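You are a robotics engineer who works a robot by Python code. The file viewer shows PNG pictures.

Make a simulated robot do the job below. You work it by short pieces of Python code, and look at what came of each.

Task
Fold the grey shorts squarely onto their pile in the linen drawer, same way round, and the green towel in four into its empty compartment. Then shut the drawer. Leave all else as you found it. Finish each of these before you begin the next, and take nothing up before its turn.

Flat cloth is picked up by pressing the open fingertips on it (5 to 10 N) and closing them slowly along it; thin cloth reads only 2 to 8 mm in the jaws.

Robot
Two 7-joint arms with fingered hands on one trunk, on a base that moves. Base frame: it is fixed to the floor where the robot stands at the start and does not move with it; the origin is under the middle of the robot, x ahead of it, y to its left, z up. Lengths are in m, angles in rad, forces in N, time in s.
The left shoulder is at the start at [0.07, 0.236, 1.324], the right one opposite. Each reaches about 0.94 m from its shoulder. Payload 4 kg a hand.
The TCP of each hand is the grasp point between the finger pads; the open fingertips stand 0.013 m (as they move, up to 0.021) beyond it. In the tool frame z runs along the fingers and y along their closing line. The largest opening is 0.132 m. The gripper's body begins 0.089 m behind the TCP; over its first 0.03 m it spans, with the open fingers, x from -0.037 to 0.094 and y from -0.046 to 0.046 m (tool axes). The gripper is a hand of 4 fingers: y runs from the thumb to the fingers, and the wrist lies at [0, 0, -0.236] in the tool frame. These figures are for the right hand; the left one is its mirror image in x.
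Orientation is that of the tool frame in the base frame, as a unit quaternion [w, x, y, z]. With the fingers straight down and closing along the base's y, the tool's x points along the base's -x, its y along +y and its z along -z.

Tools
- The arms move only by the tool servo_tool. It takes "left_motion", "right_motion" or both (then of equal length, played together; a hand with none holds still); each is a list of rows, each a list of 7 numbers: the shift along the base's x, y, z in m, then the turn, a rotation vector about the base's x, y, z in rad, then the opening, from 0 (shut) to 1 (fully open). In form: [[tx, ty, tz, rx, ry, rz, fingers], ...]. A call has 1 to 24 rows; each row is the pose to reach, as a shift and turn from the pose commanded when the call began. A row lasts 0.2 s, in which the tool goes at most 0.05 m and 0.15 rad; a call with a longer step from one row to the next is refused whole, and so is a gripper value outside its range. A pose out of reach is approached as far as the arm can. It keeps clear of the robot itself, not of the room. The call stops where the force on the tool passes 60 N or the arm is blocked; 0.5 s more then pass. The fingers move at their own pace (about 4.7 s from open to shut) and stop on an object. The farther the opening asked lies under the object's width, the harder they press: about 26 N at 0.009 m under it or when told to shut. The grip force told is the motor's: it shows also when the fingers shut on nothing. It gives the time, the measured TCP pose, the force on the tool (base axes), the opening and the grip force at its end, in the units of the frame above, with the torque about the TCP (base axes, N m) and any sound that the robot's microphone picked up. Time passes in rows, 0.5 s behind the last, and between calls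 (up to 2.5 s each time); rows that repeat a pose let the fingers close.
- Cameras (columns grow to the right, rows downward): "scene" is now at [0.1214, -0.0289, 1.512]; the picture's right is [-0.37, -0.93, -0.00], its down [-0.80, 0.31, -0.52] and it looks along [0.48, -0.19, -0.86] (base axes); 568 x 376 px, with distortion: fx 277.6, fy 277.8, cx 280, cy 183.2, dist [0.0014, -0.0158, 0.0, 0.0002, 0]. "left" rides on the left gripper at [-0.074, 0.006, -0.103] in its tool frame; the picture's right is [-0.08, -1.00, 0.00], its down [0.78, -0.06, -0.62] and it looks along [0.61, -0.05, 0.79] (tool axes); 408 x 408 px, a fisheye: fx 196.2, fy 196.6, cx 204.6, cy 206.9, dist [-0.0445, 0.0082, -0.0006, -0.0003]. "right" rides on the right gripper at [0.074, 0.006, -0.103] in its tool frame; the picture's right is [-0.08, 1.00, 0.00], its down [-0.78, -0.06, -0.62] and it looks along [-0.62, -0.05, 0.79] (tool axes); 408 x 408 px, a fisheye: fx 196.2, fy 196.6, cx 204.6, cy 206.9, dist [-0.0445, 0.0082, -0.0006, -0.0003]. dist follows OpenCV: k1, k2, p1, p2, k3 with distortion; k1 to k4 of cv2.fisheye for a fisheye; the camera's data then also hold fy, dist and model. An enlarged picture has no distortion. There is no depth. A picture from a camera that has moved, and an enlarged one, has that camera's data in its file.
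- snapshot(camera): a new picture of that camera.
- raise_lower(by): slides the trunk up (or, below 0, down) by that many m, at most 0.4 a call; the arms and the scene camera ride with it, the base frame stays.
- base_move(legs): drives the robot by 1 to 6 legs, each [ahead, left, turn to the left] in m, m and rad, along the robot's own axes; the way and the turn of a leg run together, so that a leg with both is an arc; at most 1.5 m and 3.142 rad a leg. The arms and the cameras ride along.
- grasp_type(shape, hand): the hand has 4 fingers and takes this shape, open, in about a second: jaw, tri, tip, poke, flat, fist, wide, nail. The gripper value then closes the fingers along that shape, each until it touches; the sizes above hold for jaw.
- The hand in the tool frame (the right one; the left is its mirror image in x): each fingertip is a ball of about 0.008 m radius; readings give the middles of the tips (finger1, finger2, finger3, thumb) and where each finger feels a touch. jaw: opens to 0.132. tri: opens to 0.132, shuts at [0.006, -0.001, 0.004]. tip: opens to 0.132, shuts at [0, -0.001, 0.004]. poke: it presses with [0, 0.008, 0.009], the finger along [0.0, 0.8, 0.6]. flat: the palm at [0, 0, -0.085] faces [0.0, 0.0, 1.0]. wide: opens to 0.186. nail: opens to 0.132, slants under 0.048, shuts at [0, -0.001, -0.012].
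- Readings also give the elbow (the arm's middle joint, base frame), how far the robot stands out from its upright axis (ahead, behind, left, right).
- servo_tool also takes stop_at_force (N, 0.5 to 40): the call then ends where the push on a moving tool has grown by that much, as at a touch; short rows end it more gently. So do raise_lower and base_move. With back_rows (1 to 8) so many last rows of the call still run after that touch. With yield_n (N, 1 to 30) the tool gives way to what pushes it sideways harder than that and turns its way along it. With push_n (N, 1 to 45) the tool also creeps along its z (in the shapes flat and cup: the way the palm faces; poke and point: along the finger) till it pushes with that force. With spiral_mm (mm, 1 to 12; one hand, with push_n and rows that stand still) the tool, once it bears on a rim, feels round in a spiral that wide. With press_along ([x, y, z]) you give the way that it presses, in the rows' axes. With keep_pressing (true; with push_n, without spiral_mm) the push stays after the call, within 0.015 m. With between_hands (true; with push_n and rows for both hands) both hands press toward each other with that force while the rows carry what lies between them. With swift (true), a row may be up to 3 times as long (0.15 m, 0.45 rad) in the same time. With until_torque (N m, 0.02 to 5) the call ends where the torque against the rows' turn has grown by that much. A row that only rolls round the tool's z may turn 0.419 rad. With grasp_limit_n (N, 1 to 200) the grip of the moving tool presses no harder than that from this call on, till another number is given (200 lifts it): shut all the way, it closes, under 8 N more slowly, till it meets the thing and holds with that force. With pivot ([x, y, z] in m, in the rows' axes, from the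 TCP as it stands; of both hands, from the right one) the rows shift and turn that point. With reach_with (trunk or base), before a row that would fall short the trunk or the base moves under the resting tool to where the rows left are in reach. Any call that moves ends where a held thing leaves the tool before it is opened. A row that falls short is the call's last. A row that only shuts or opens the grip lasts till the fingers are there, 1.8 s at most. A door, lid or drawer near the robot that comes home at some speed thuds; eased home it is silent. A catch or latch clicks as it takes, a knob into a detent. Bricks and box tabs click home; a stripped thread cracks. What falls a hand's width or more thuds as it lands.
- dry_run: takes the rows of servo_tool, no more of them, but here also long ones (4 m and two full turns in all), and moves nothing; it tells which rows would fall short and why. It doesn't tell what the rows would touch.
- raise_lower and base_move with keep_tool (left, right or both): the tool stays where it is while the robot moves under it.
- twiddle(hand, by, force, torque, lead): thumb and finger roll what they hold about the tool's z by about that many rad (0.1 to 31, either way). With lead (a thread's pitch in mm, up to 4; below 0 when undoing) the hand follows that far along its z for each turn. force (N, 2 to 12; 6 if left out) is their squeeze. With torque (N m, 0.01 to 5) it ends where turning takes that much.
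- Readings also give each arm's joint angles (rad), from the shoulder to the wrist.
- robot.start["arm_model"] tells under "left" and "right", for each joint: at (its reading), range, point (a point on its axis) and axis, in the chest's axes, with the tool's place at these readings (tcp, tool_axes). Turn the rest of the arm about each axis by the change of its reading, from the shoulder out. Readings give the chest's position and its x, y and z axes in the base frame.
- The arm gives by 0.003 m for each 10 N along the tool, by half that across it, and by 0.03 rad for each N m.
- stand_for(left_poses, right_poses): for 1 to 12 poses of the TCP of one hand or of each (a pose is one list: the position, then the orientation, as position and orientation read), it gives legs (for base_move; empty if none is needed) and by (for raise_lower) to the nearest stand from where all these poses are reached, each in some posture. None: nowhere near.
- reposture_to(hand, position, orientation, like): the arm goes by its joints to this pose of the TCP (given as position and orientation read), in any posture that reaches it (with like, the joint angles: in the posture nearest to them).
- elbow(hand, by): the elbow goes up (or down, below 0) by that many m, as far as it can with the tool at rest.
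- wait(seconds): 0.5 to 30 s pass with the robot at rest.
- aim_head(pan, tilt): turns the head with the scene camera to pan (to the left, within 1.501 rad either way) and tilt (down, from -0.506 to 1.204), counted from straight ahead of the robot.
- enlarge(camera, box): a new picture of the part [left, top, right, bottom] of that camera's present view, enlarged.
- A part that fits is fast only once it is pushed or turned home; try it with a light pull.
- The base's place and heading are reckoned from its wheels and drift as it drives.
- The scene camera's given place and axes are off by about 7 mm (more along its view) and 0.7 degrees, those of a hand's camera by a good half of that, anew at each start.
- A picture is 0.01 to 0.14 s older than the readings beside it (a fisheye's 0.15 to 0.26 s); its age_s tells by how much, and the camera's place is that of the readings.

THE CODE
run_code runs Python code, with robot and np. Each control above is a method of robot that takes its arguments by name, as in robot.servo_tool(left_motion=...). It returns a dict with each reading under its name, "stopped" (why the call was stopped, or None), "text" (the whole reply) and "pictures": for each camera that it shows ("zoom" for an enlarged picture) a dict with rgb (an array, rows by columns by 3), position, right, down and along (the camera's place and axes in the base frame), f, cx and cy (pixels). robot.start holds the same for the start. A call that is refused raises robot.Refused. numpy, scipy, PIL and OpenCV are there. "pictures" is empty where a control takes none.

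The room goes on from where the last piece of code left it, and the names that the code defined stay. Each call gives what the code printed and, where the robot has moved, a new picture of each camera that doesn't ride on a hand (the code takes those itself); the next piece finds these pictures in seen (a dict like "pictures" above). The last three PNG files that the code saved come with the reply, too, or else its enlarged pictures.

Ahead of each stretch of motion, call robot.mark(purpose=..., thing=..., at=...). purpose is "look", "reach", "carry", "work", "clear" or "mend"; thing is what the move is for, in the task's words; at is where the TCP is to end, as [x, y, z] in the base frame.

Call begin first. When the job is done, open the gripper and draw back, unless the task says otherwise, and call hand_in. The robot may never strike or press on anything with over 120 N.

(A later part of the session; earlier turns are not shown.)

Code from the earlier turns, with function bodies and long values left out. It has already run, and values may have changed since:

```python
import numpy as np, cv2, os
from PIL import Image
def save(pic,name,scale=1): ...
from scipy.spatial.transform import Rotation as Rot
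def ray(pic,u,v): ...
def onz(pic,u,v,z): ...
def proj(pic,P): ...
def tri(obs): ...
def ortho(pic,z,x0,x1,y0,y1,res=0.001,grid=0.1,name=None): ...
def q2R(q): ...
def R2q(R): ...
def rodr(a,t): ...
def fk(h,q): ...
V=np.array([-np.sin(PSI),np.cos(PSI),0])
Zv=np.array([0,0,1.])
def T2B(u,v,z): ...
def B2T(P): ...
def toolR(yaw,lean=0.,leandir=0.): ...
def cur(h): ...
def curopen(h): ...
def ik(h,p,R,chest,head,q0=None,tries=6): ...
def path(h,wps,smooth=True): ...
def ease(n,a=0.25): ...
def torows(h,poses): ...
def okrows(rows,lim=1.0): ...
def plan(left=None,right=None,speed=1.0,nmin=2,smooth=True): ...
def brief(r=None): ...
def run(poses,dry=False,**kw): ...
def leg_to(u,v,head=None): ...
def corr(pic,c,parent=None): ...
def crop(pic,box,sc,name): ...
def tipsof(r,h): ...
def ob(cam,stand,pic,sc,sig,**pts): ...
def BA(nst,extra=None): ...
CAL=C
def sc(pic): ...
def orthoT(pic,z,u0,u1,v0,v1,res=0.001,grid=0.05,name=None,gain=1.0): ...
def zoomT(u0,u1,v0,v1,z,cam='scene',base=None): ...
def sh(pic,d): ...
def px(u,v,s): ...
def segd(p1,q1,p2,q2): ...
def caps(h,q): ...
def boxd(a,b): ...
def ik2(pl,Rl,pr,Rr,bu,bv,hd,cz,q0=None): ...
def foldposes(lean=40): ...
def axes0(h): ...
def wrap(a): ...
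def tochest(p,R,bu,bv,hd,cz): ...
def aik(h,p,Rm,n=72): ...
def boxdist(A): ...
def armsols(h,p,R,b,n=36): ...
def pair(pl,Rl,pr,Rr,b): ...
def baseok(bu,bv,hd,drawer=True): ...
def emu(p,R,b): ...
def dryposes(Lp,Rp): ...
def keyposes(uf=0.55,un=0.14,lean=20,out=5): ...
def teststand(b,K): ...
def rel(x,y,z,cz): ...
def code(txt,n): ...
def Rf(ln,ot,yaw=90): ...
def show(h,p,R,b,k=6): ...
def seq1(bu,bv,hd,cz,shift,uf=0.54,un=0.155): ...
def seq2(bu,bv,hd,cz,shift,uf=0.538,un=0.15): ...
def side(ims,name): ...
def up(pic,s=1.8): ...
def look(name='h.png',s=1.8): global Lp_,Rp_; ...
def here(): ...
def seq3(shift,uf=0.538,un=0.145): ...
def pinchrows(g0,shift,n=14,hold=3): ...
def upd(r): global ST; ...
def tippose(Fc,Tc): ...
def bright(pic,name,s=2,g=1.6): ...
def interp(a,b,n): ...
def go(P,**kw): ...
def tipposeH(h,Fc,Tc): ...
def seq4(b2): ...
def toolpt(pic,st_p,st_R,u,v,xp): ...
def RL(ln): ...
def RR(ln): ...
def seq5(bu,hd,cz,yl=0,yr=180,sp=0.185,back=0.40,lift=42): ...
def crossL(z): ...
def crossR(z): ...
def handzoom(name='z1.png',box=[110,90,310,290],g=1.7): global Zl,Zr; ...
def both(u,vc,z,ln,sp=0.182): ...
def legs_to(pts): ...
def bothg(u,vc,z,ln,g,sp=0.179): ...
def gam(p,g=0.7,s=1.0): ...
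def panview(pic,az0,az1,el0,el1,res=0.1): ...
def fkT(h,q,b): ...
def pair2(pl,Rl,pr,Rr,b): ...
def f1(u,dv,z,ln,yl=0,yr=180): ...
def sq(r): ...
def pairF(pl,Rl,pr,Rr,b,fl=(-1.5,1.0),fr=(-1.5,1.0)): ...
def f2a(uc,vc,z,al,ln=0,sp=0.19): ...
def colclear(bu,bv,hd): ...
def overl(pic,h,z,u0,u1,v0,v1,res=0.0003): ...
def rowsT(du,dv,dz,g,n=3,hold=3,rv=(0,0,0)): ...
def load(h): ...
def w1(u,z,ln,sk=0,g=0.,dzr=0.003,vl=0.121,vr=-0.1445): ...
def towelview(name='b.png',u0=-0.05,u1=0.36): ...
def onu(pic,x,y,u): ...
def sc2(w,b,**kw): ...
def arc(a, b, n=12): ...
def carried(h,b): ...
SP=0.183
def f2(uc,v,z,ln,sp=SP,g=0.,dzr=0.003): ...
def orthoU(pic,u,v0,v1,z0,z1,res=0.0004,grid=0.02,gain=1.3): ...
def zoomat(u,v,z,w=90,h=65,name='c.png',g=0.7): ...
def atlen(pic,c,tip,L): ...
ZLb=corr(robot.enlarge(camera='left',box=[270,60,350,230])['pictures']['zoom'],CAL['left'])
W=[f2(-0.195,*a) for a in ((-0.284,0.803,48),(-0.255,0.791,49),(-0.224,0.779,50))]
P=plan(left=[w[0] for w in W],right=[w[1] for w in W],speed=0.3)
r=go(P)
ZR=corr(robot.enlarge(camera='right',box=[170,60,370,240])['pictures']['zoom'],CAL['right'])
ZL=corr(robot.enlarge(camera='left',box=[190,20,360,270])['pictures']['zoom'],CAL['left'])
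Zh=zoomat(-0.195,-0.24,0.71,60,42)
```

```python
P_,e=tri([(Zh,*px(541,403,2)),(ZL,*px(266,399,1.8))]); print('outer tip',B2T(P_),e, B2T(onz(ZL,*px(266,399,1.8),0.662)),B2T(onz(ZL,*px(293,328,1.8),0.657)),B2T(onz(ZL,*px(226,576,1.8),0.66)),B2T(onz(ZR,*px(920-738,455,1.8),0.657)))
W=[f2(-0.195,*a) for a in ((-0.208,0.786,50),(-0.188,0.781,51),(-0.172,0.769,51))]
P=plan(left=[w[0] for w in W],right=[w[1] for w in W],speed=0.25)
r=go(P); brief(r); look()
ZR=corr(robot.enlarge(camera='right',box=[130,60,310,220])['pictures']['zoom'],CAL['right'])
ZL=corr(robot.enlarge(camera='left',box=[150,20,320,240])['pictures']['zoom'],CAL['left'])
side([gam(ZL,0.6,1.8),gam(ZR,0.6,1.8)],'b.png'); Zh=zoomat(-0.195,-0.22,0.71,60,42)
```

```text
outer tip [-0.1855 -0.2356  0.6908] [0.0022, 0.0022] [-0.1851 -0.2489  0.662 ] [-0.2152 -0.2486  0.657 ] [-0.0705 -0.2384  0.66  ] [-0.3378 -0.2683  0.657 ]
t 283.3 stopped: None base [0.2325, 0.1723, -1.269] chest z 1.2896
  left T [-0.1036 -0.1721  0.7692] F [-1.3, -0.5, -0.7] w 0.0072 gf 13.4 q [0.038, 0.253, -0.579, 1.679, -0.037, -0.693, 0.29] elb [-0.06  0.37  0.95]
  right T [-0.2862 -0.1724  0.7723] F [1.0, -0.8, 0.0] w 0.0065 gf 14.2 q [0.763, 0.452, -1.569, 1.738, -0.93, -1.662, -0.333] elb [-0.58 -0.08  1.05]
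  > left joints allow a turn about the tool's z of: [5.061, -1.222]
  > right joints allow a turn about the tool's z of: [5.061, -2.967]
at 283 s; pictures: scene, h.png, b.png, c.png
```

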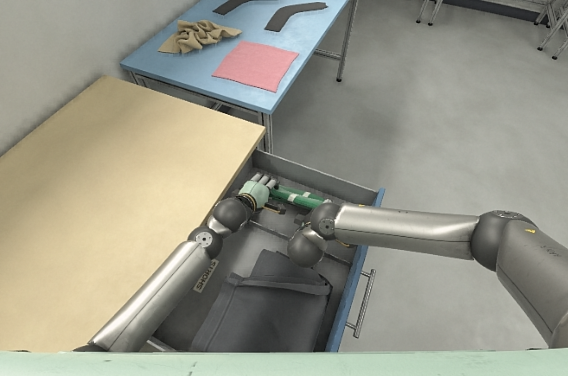

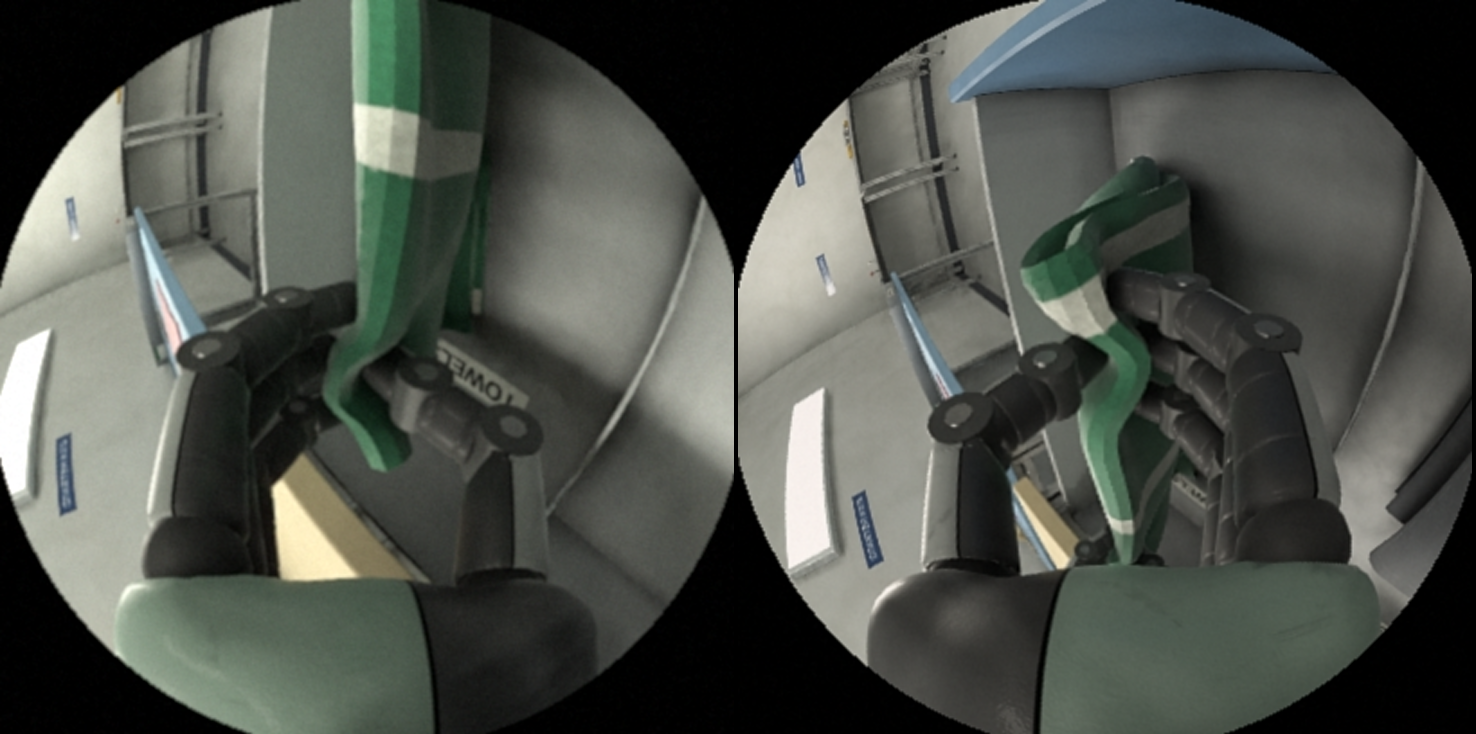

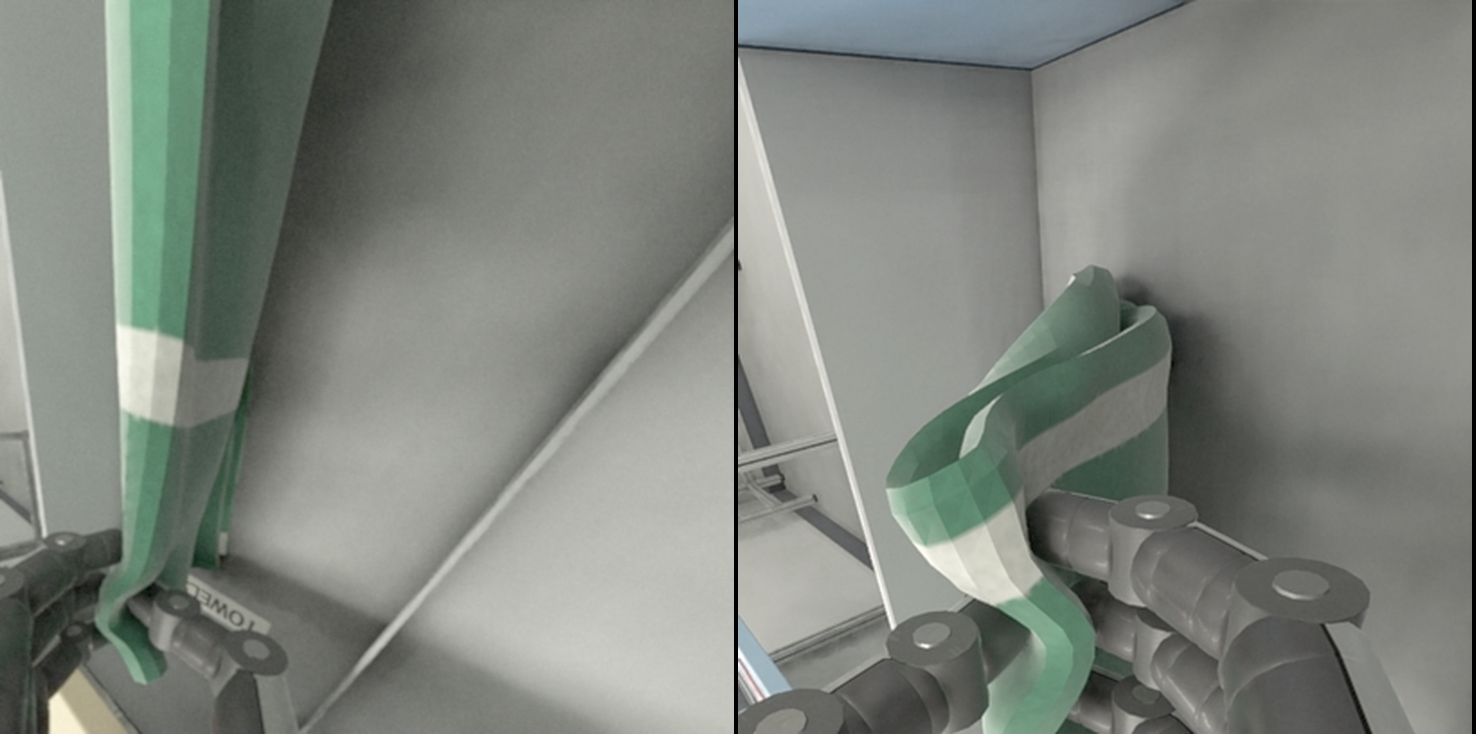

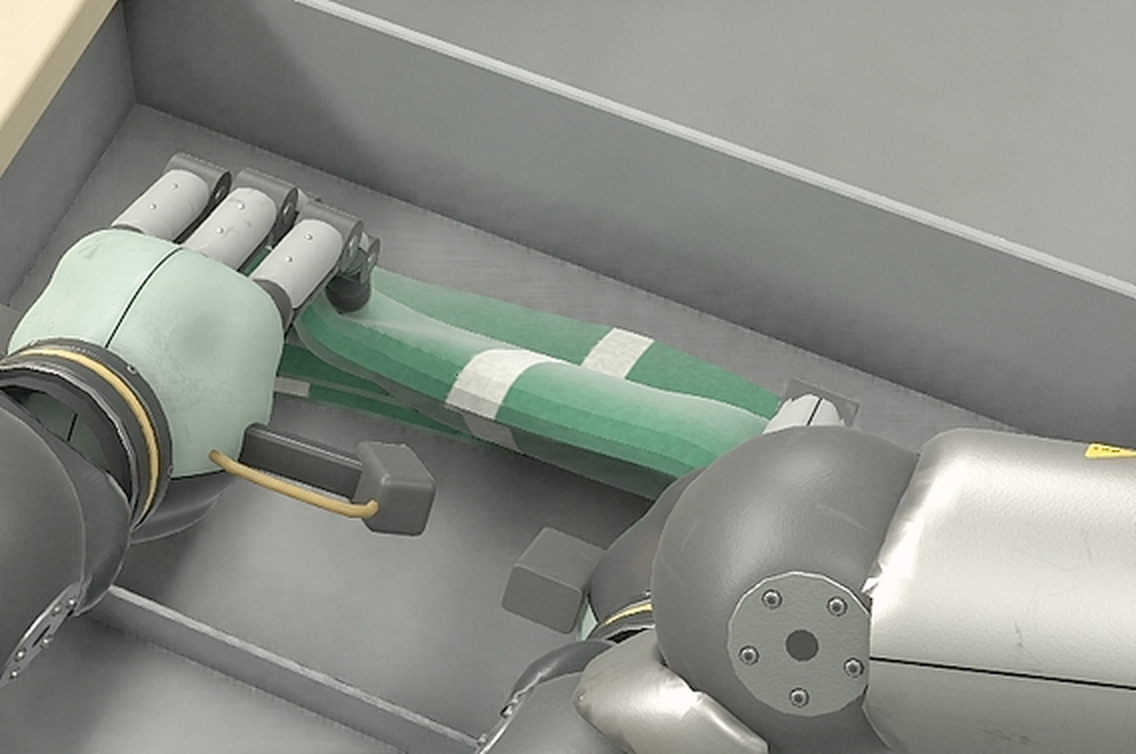

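```python
def f3(ur,vr,zr,vl,zl,ln,k=0.6,g=0.):
    dz=zl-(zr-0.003); dv=vl-vr; du=np.sqrt(SP**2-dz**2-dv**2)
    T=Rot.from_rotvec(Zv*np.arctan2(dv,du)*k)*Rot.from_rotvec(-V*np.arctan2(dz,du)*k)
    return (T2B(ur+du,vl,zl),T*toolR(-90,ln,-90),g),(T2B(ur,vr,zr),T*toolR(90,ln,-90),g)
w=f3(-0.2865,-0.172,0.772,-0.18,0.828,50)
P=plan(left=[w[0]],right=[w[1]],speed=0.3); d=run(P,dry=True)
def views(u=-0.195,v=-0.22,z=0.71,bl=[150,20,340,260],br=[130,60,320,230]):
    global ZL,ZR,Zh
    look(); ZR=corr(robot.enlarge(camera='right',box=br)['pictures']['zoom'],CAL['right']); ZL=corr(robot.enlarge(camera='left',box=bl)['pictures']['zoom'],CAL['left'])
    side([gam(ZL,0.55,1.8),gam(ZR,0.55,1.8)],'b.png'); Zh=zoomat(u,v,z,60,42)
if 'every row' in d['text']:
    r=go(P); brief(r); views()
```

```text
6 rows; dry: every row is in reach
left fingertips at the last pose, as now bent (base frame): [[0.4, -0.38, 0.828], [0.42, -0.389, 0.837], [0.445, -0.386, 0.836], [0.426, -0.371, 0.822]]
right fingertips at the last pose, as now bent (base frame): [[0.234, -0.337, 0.759], [0.258, -0.338, 0.757], [0.279, -0.344, 0.767], [0.252, -0.349, 0.777]]
t 285.0 stopped: None base [0.2325, 0.1723, -1.269] chest z 1.2895
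  left T [-0.1137 -0.1793  0.8278] F [-1.5, -0.5, -1.3] w 0.0072 gf 13.9 q [0.112, 0.274, -0.742, 1.813, 0.236, -0.897, 0.054] elb [-0.04  0.35  0.95]
  right T [-0.287  -0.172   0.7723] F [1.3, -0.5, 0.2] w 0.0065 gf 13.7 q [0.967, 0.478, -1.857, 1.812, -0.822, -1.539, -0.045] elb [-0.57 -0.12  1.1 ]
  > left joints allow a turn about the tool's z of: [5.236, -1.222]
  > right joints allow a turn about the tool's z of: [4.887, -3.491]
at 286 s; pictures: scene, h.png, b.png, c.png
```

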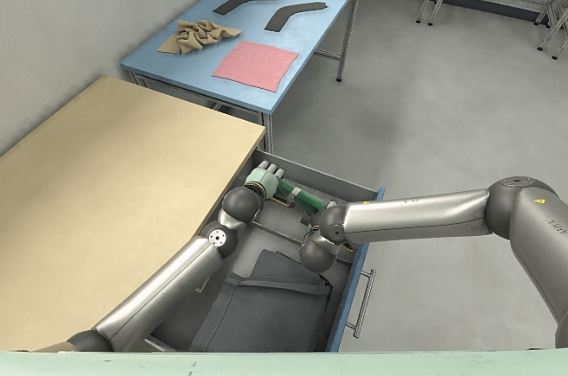

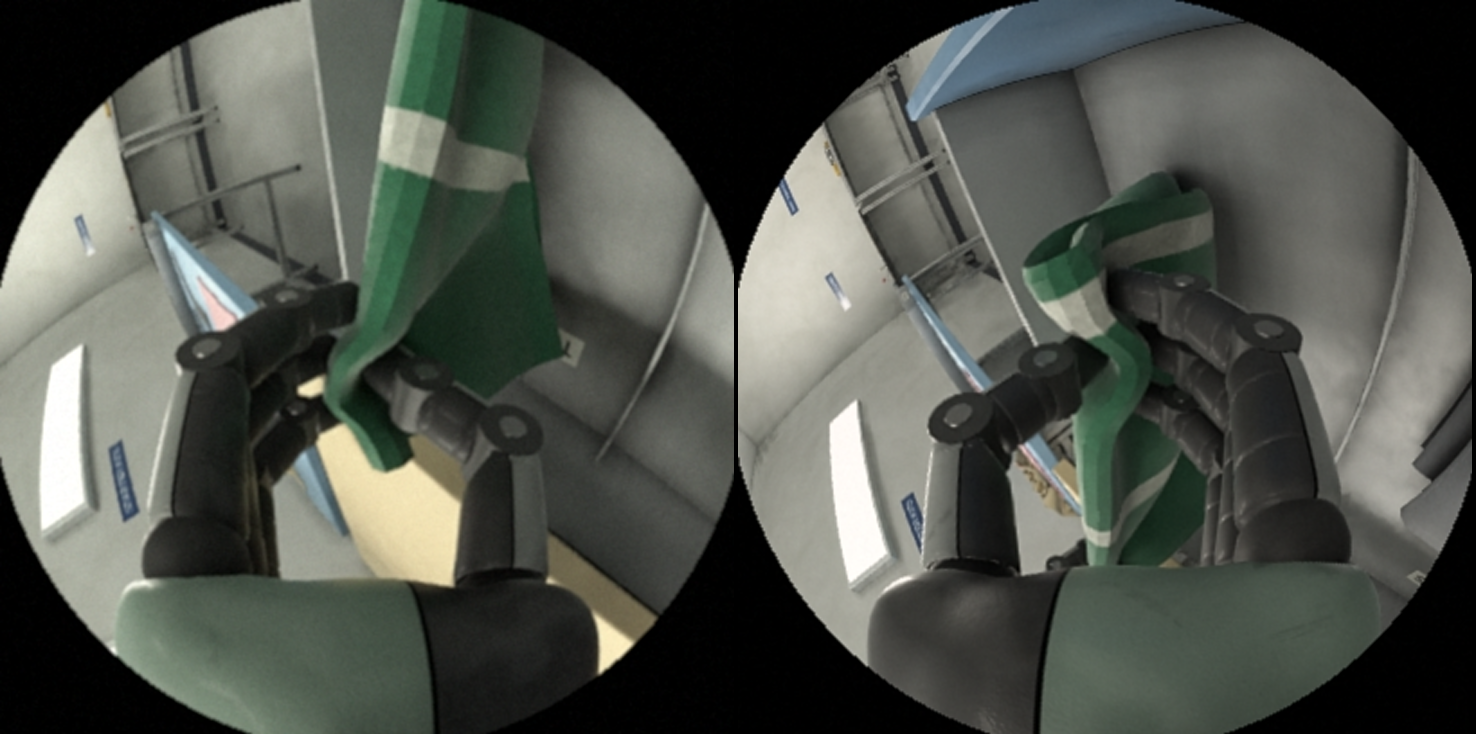

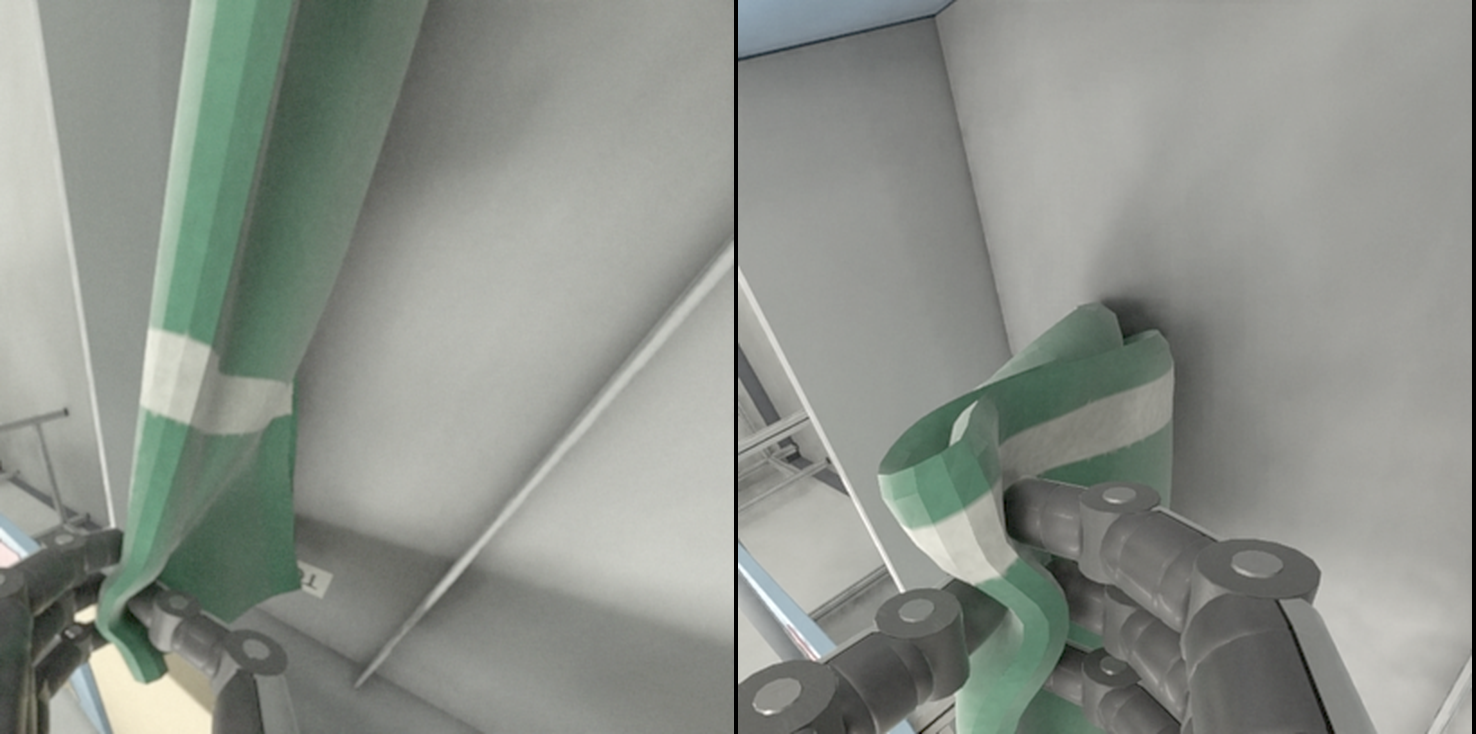

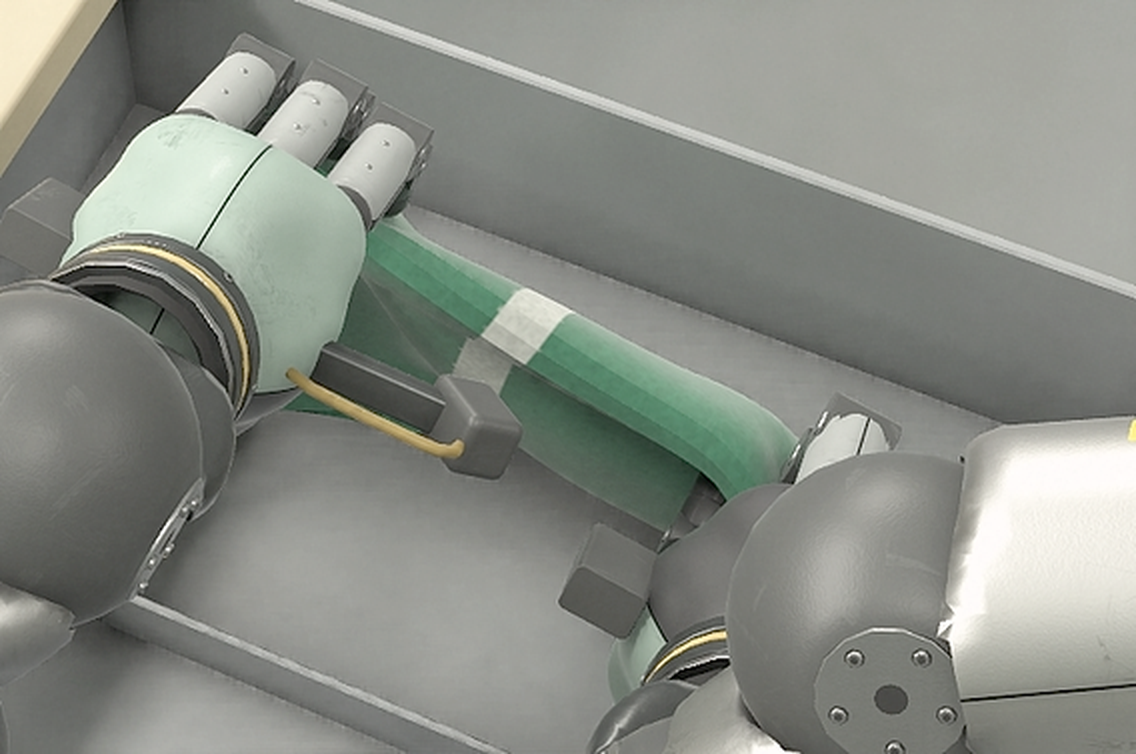

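```python
W=[f3(-0.2865,-0.172,0.755,-0.172,0.805,50,0.5),f3(-0.2865,-0.168,0.738,-0.160,0.778,48,0.45)]
P=plan(left=[w[0] for w in W],right=[w[1] for w in W],speed=0.25); d=run(P,dry=True)
if 'every row' in d['text']:
    r=go(P); brief(r); views()
```

```text
6 rows; dry: every row is in reach
left fingertips at the last pose, as now bent (base frame): [[0.408, -0.363, 0.78], [0.429, -0.372, 0.787], [0.453, -0.367, 0.784], [0.433, -0.352, 0.772]]
right fingertips at the last pose, as now bent (base frame): [[0.234, -0.333, 0.728], [0.258, -0.333, 0.722], [0.279, -0.338, 0.731], [0.254, -0.346, 0.743]]
t 288.1 stopped: None base [0.2324, 0.1723, -1.269] chest z 1.2896
  left T [-0.1089 -0.16    0.7778] F [-1.5, -0.6, -0.8] w 0.0072 gf 13.9 q [0.045, 0.257, -0.682, 1.74, 0.169, -0.829, 0.147] elb [-0.06  0.37  0.95]
  right T [-0.2865 -0.168   0.7377] F [1.4, -0.5, 0.3] w 0.0065 gf 13.6 q [0.969, 0.414, -1.918, 1.705, -0.829, -1.466, -0.072] elb [-0.55 -0.11  1.09]
  > left joints allow a turn about the tool's z of: [5.236, -1.222]
  > right joints allow a turn about the tool's z of: [6.109, -4.014]
at 288 s; pictures: scene, h.png, b.png, c.png
```

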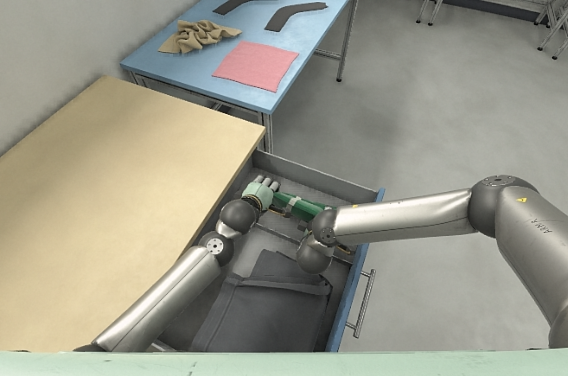

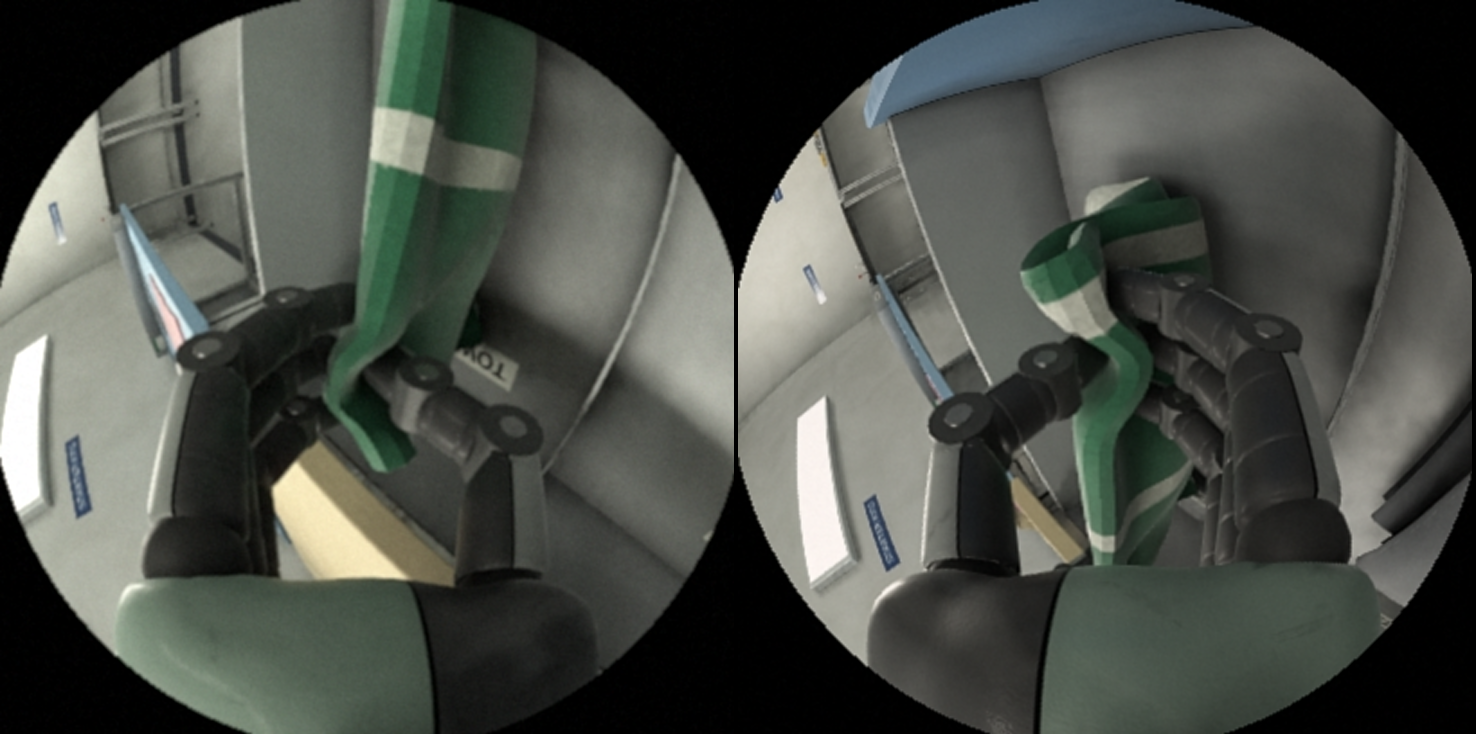

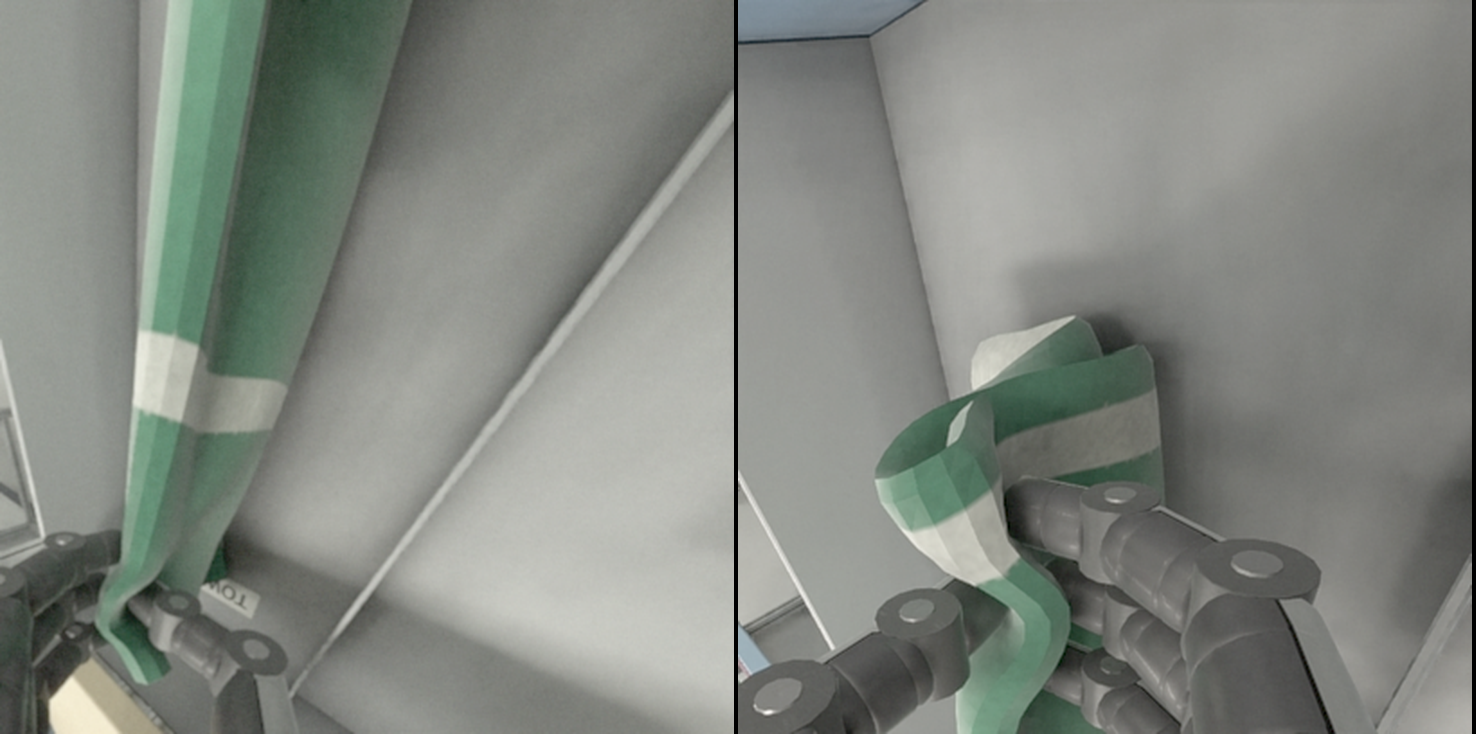

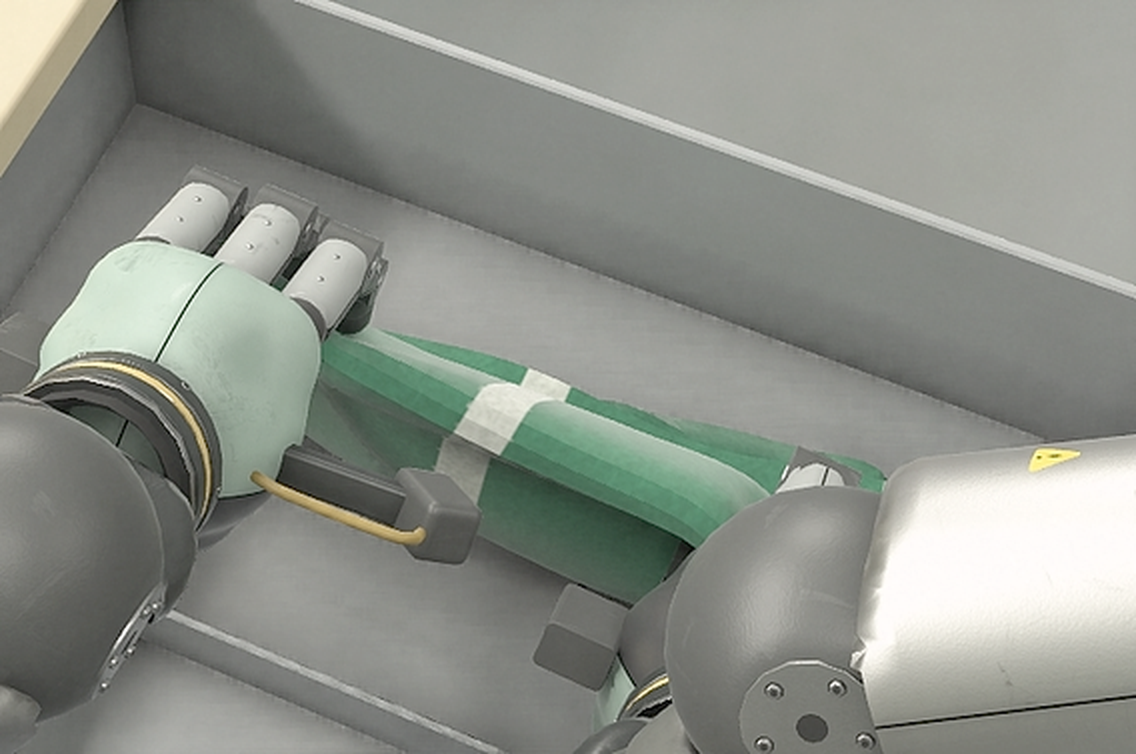

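```python
ZLb=corr(robot.enlarge(camera='left',box=[230,150,300,220])['pictures']['zoom'],CAL['left'])
ZRb=corr(robot.enlarge(camera='right',box=[215,235,285,305])['pictures']['zoom'],CAL['right'])
side([gam(ZLb,0.45,1.8),gam(ZRb,0.45,1.8)],'b.png')
for z in (0.655,0.665,0.68): print(B2T(onz(ZL,*px(227,575,1.8),z)),B2T(onz(ZL,*px(208,582,1.8),z)),B2T(onz(ZL,*px(224,538,1.8),z)))
print('top edge',B2T(onz(Zh,*px(550,376,2),0.668)),B2T(onz(Zh,*px(880,468,2),0.675)),'belly',B2T(onz(Zh,*px(600,588,2),0.675)),B2T(onz(Zh,*px(330,460,2),0.69)))
```

```text
[-0.0547 -0.1725  0.655 ] [-0.0375 -0.1883  0.655 ] [-0.0851 -0.184   0.655 ]
[-0.0623 -0.1679  0.665 ] [-0.0461 -0.1828  0.665 ] [-0.0911 -0.1788  0.665 ]
[-0.0738 -0.161   0.68  ] [-0.0589 -0.1746  0.68  ] [-0.1002 -0.1709  0.68  ]
top edge [-0.1783 -0.2412  0.668 ] [-0.3037 -0.2512  0.675 ] belly [-0.2292 -0.164   0.675 ] [-0.1243 -0.1635  0.69  ]
at 288 s; pictures: b.png
```

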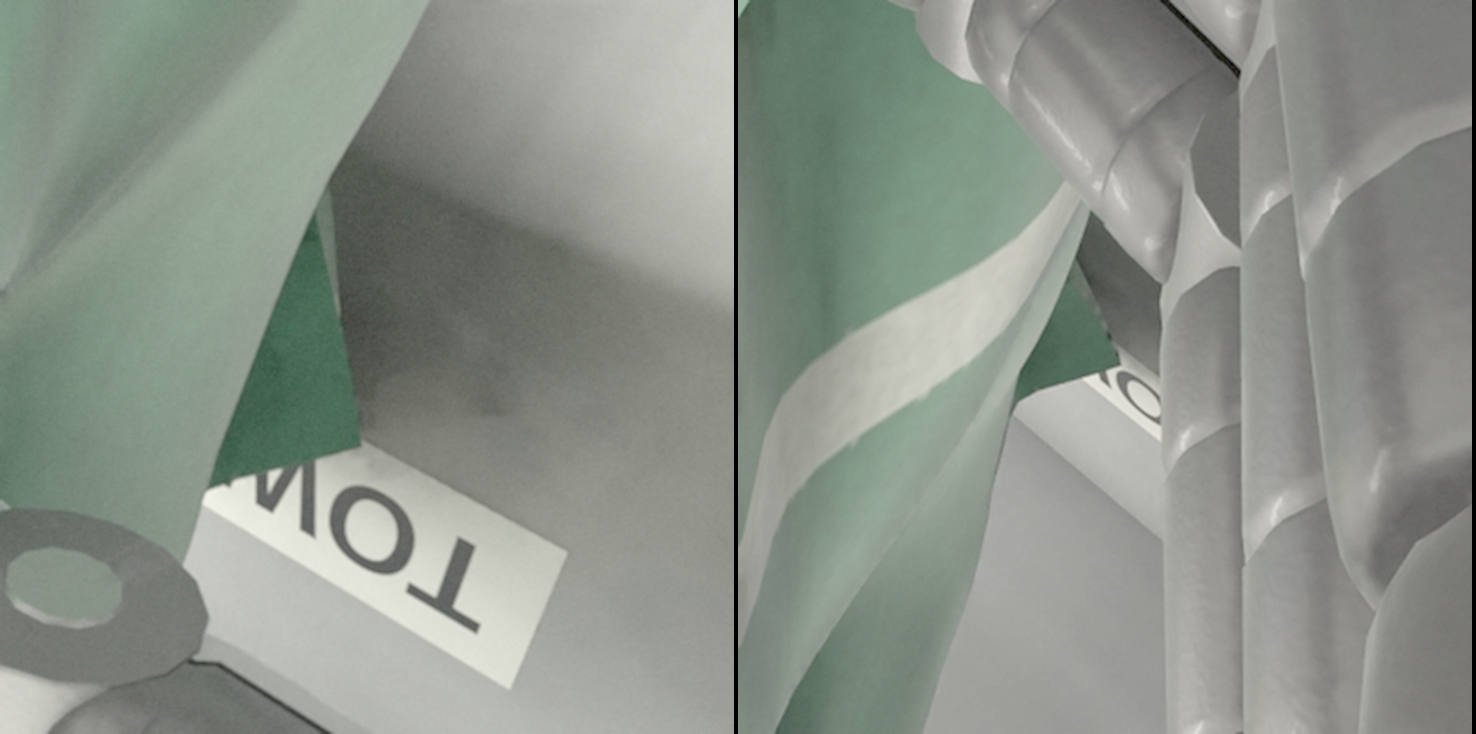

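```python
def roll(w,deg): return (w[0],w[1]*Rot.from_rotvec([0,0,np.radians(deg)]),w[2])
w=f3(-0.2865,-0.16,0.722,-0.155,0.792,46,0.4)
P=plan(left=[roll(w[0],24)],right=[w[1]],speed=0.5); d=run(P,dry=True)
if 'every row' in d['text']:
    r=go(P); brief(r); views(bl=[170,60,340,270])
```

```text
8 rows; dry: every row is in reach
left fingertips at the last pose, as now bent (base frame): [[0.399, -0.349, 0.785], [0.413, -0.364, 0.798], [0.437, -0.366, 0.804], [0.427, -0.346, 0.787]]
right fingertips at the last pose, as now bent (base frame): [[0.236, -0.325, 0.71], [0.259, -0.325, 0.707], [0.281, -0.33, 0.717], [0.254, -0.338, 0.727]]
t 290.2 stopped: None base [0.2324, 0.1723, -1.269] chest z 1.2896
  left T [-0.1191 -0.1556  0.792 ] F [-1.6, -0.6, -1.6] w 0.0072 gf 14.0 q [0.178, 0.361, -0.904, 1.785, 0.284, -0.956, -0.173] elb [-0.01  0.35  0.97]
  right T [-0.2863 -0.1595  0.7224] F [1.2, -0.4, 0.9] w 0.0065 gf 14.1 q [1.051, 0.382, -2.079, 1.709, -0.717, -1.386, 0.003] elb [-0.54 -0.12  1.11]
  > left joints allow a turn about the tool's z of: [5.061, -1.571]
  > right joints allow a turn about the tool's z of: [5.934, -3.84]
at 290 s; pictures: scene, h.png, b.png, c.png
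```

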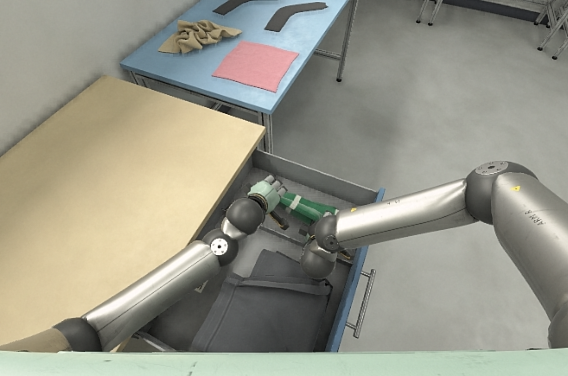

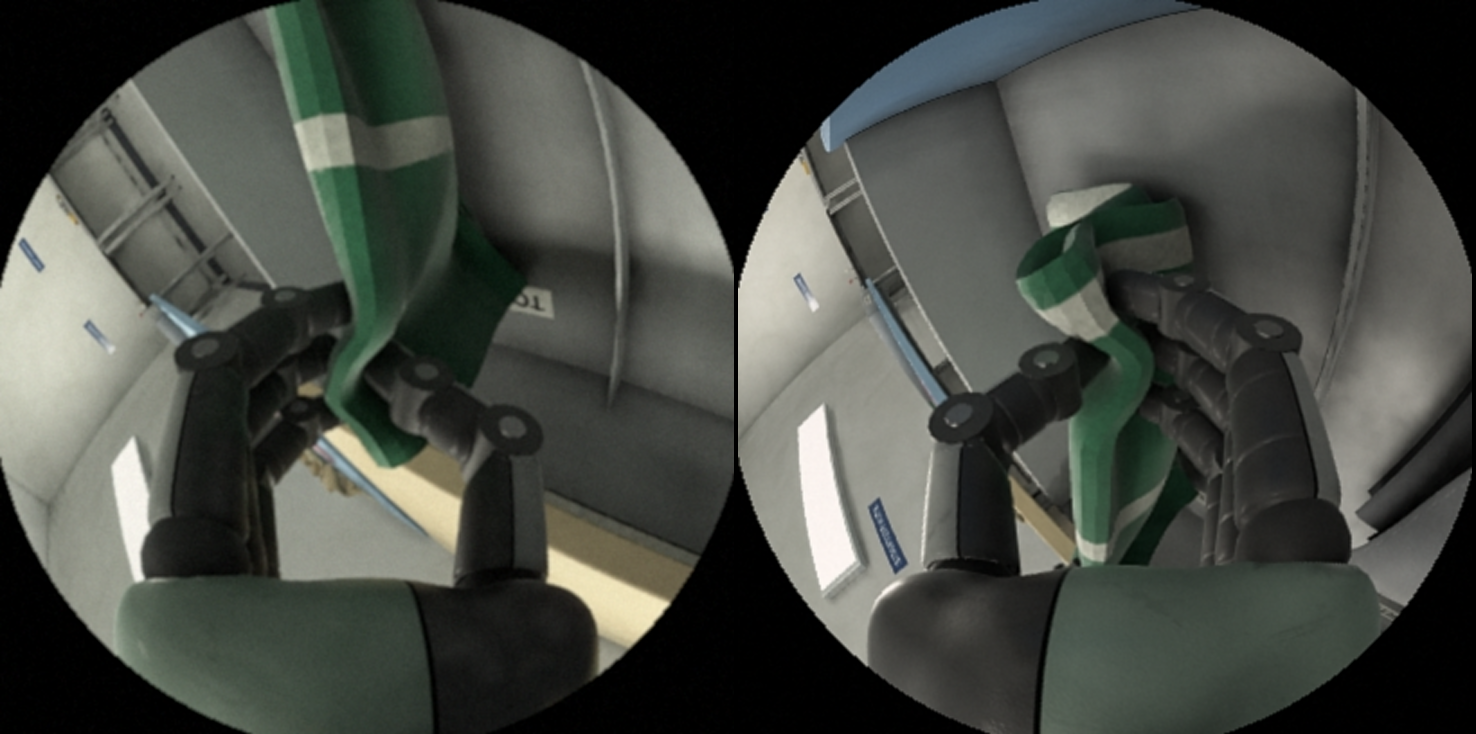

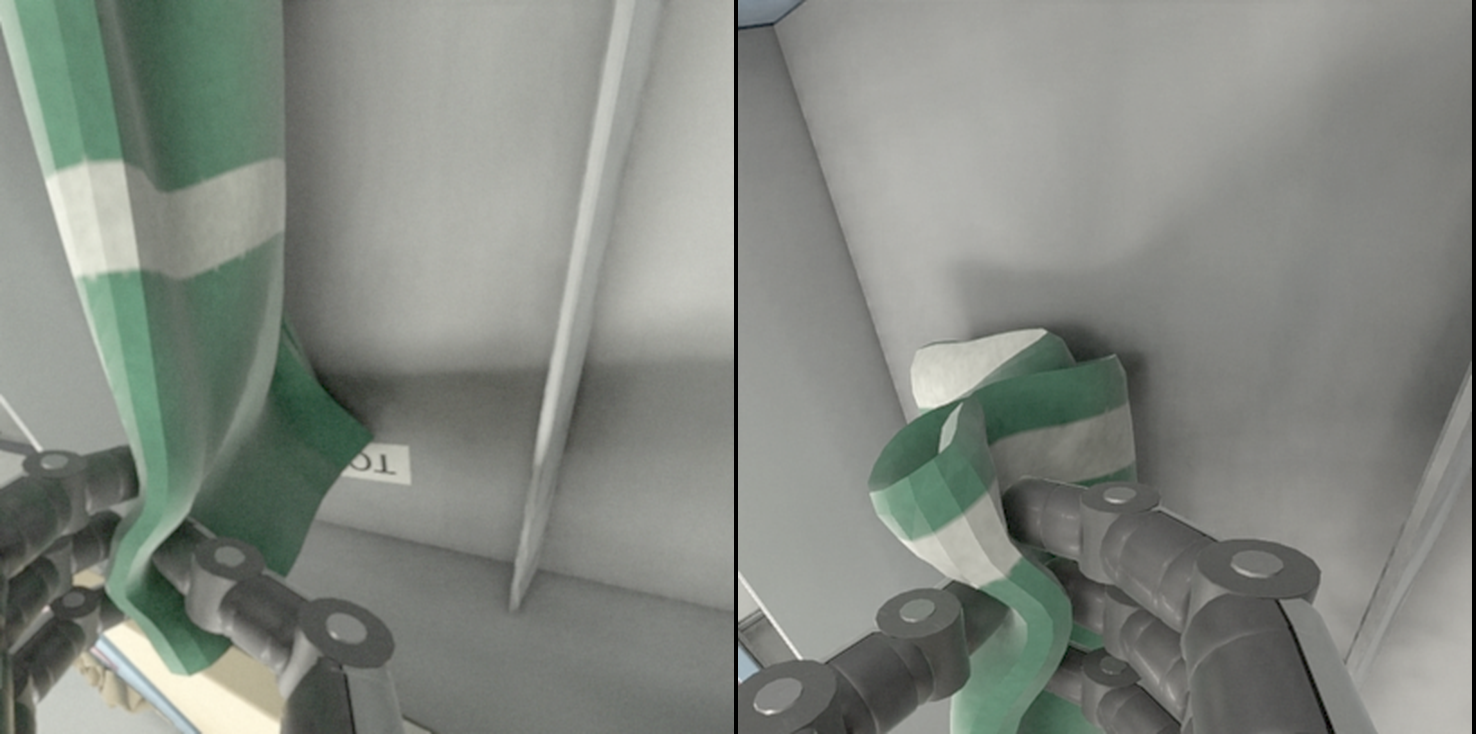

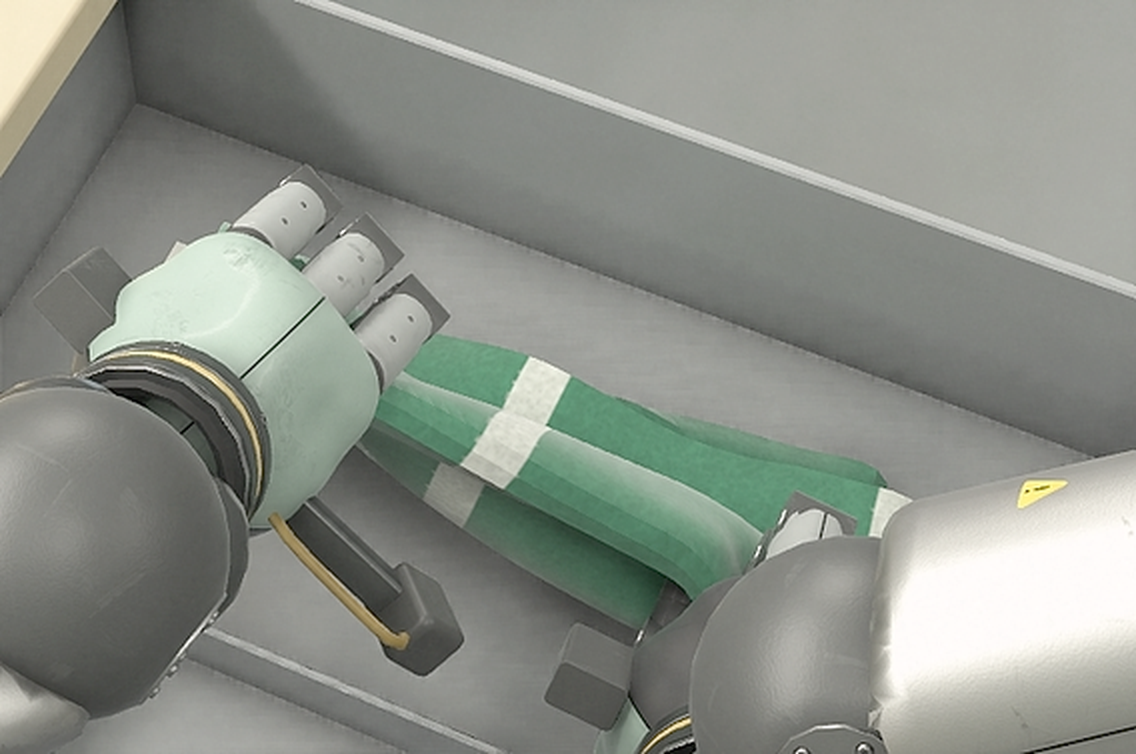

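```python
w1_=f3(-0.2865,-0.125,0.722,-0.11,0.79,45,0.35); w2_=f3(-0.2865,-0.108,0.72,-0.05,0.778,42,0.3)
P=plan(left=[roll(w1_[0],12),roll(w2_[0],8)],right=[w1_[1],w2_[1]],speed=0.35); d=run(P,dry=True)
print(B2T(w2_[0][0]),B2T(w2_[0][0]-0.181*w2_[0][1].as_matrix()[:,2]),B2T(w2_[1][0]+w2_[1][1].apply([0.094,0,-0.103])))
if 'every row' in d['text']:
    r=go(P); brief(r); views(v=-0.16,bl=[130,40,320,270])
```

```text
11 rows; dry: every row is in reach
left fingertips at the last pose, as now bent (base frame): [[0.408, -0.252, 0.778], [0.429, -0.261, 0.785], [0.453, -0.255, 0.786], [0.435, -0.24, 0.773]]
right fingertips at the last pose, as now bent (base frame): [[0.241, -0.275, 0.709], [0.265, -0.272, 0.705], [0.287, -0.276, 0.713], [0.263, -0.287, 0.723]]
[-0.124 -0.05   0.778] [-0.1508  0.069   0.9117] [-0.3947 -0.0499  0.786 ]
t 293.0 stopped: None base [0.2324, 0.1723, -1.269] chest z 1.2898
  left T [-0.1227 -0.0503  0.7782] F [-3.1, -1.6, -2.0] w 0.0072 gf 13.4 q [-0.065, 0.442, -0.908, 1.997, 0.564, -0.986, -0.065] elb [-0.02  0.43  0.96]
  right T [-0.286  -0.1074  0.7196] F [2.5, 0.7, 1.4] w 0.0065 gf 14.1 q [0.965, 0.403, -1.99, 1.789, -0.815, -1.41, -0.068] elb [-0.55 -0.11  1.09]
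  > left joints allow a turn about the tool's z of: [5.585, -1.92]
  > right joints allow a turn about the tool's z of: [6.109, -3.84]
at 293 s; pictures: scene, h.png, b.png, c.png
```

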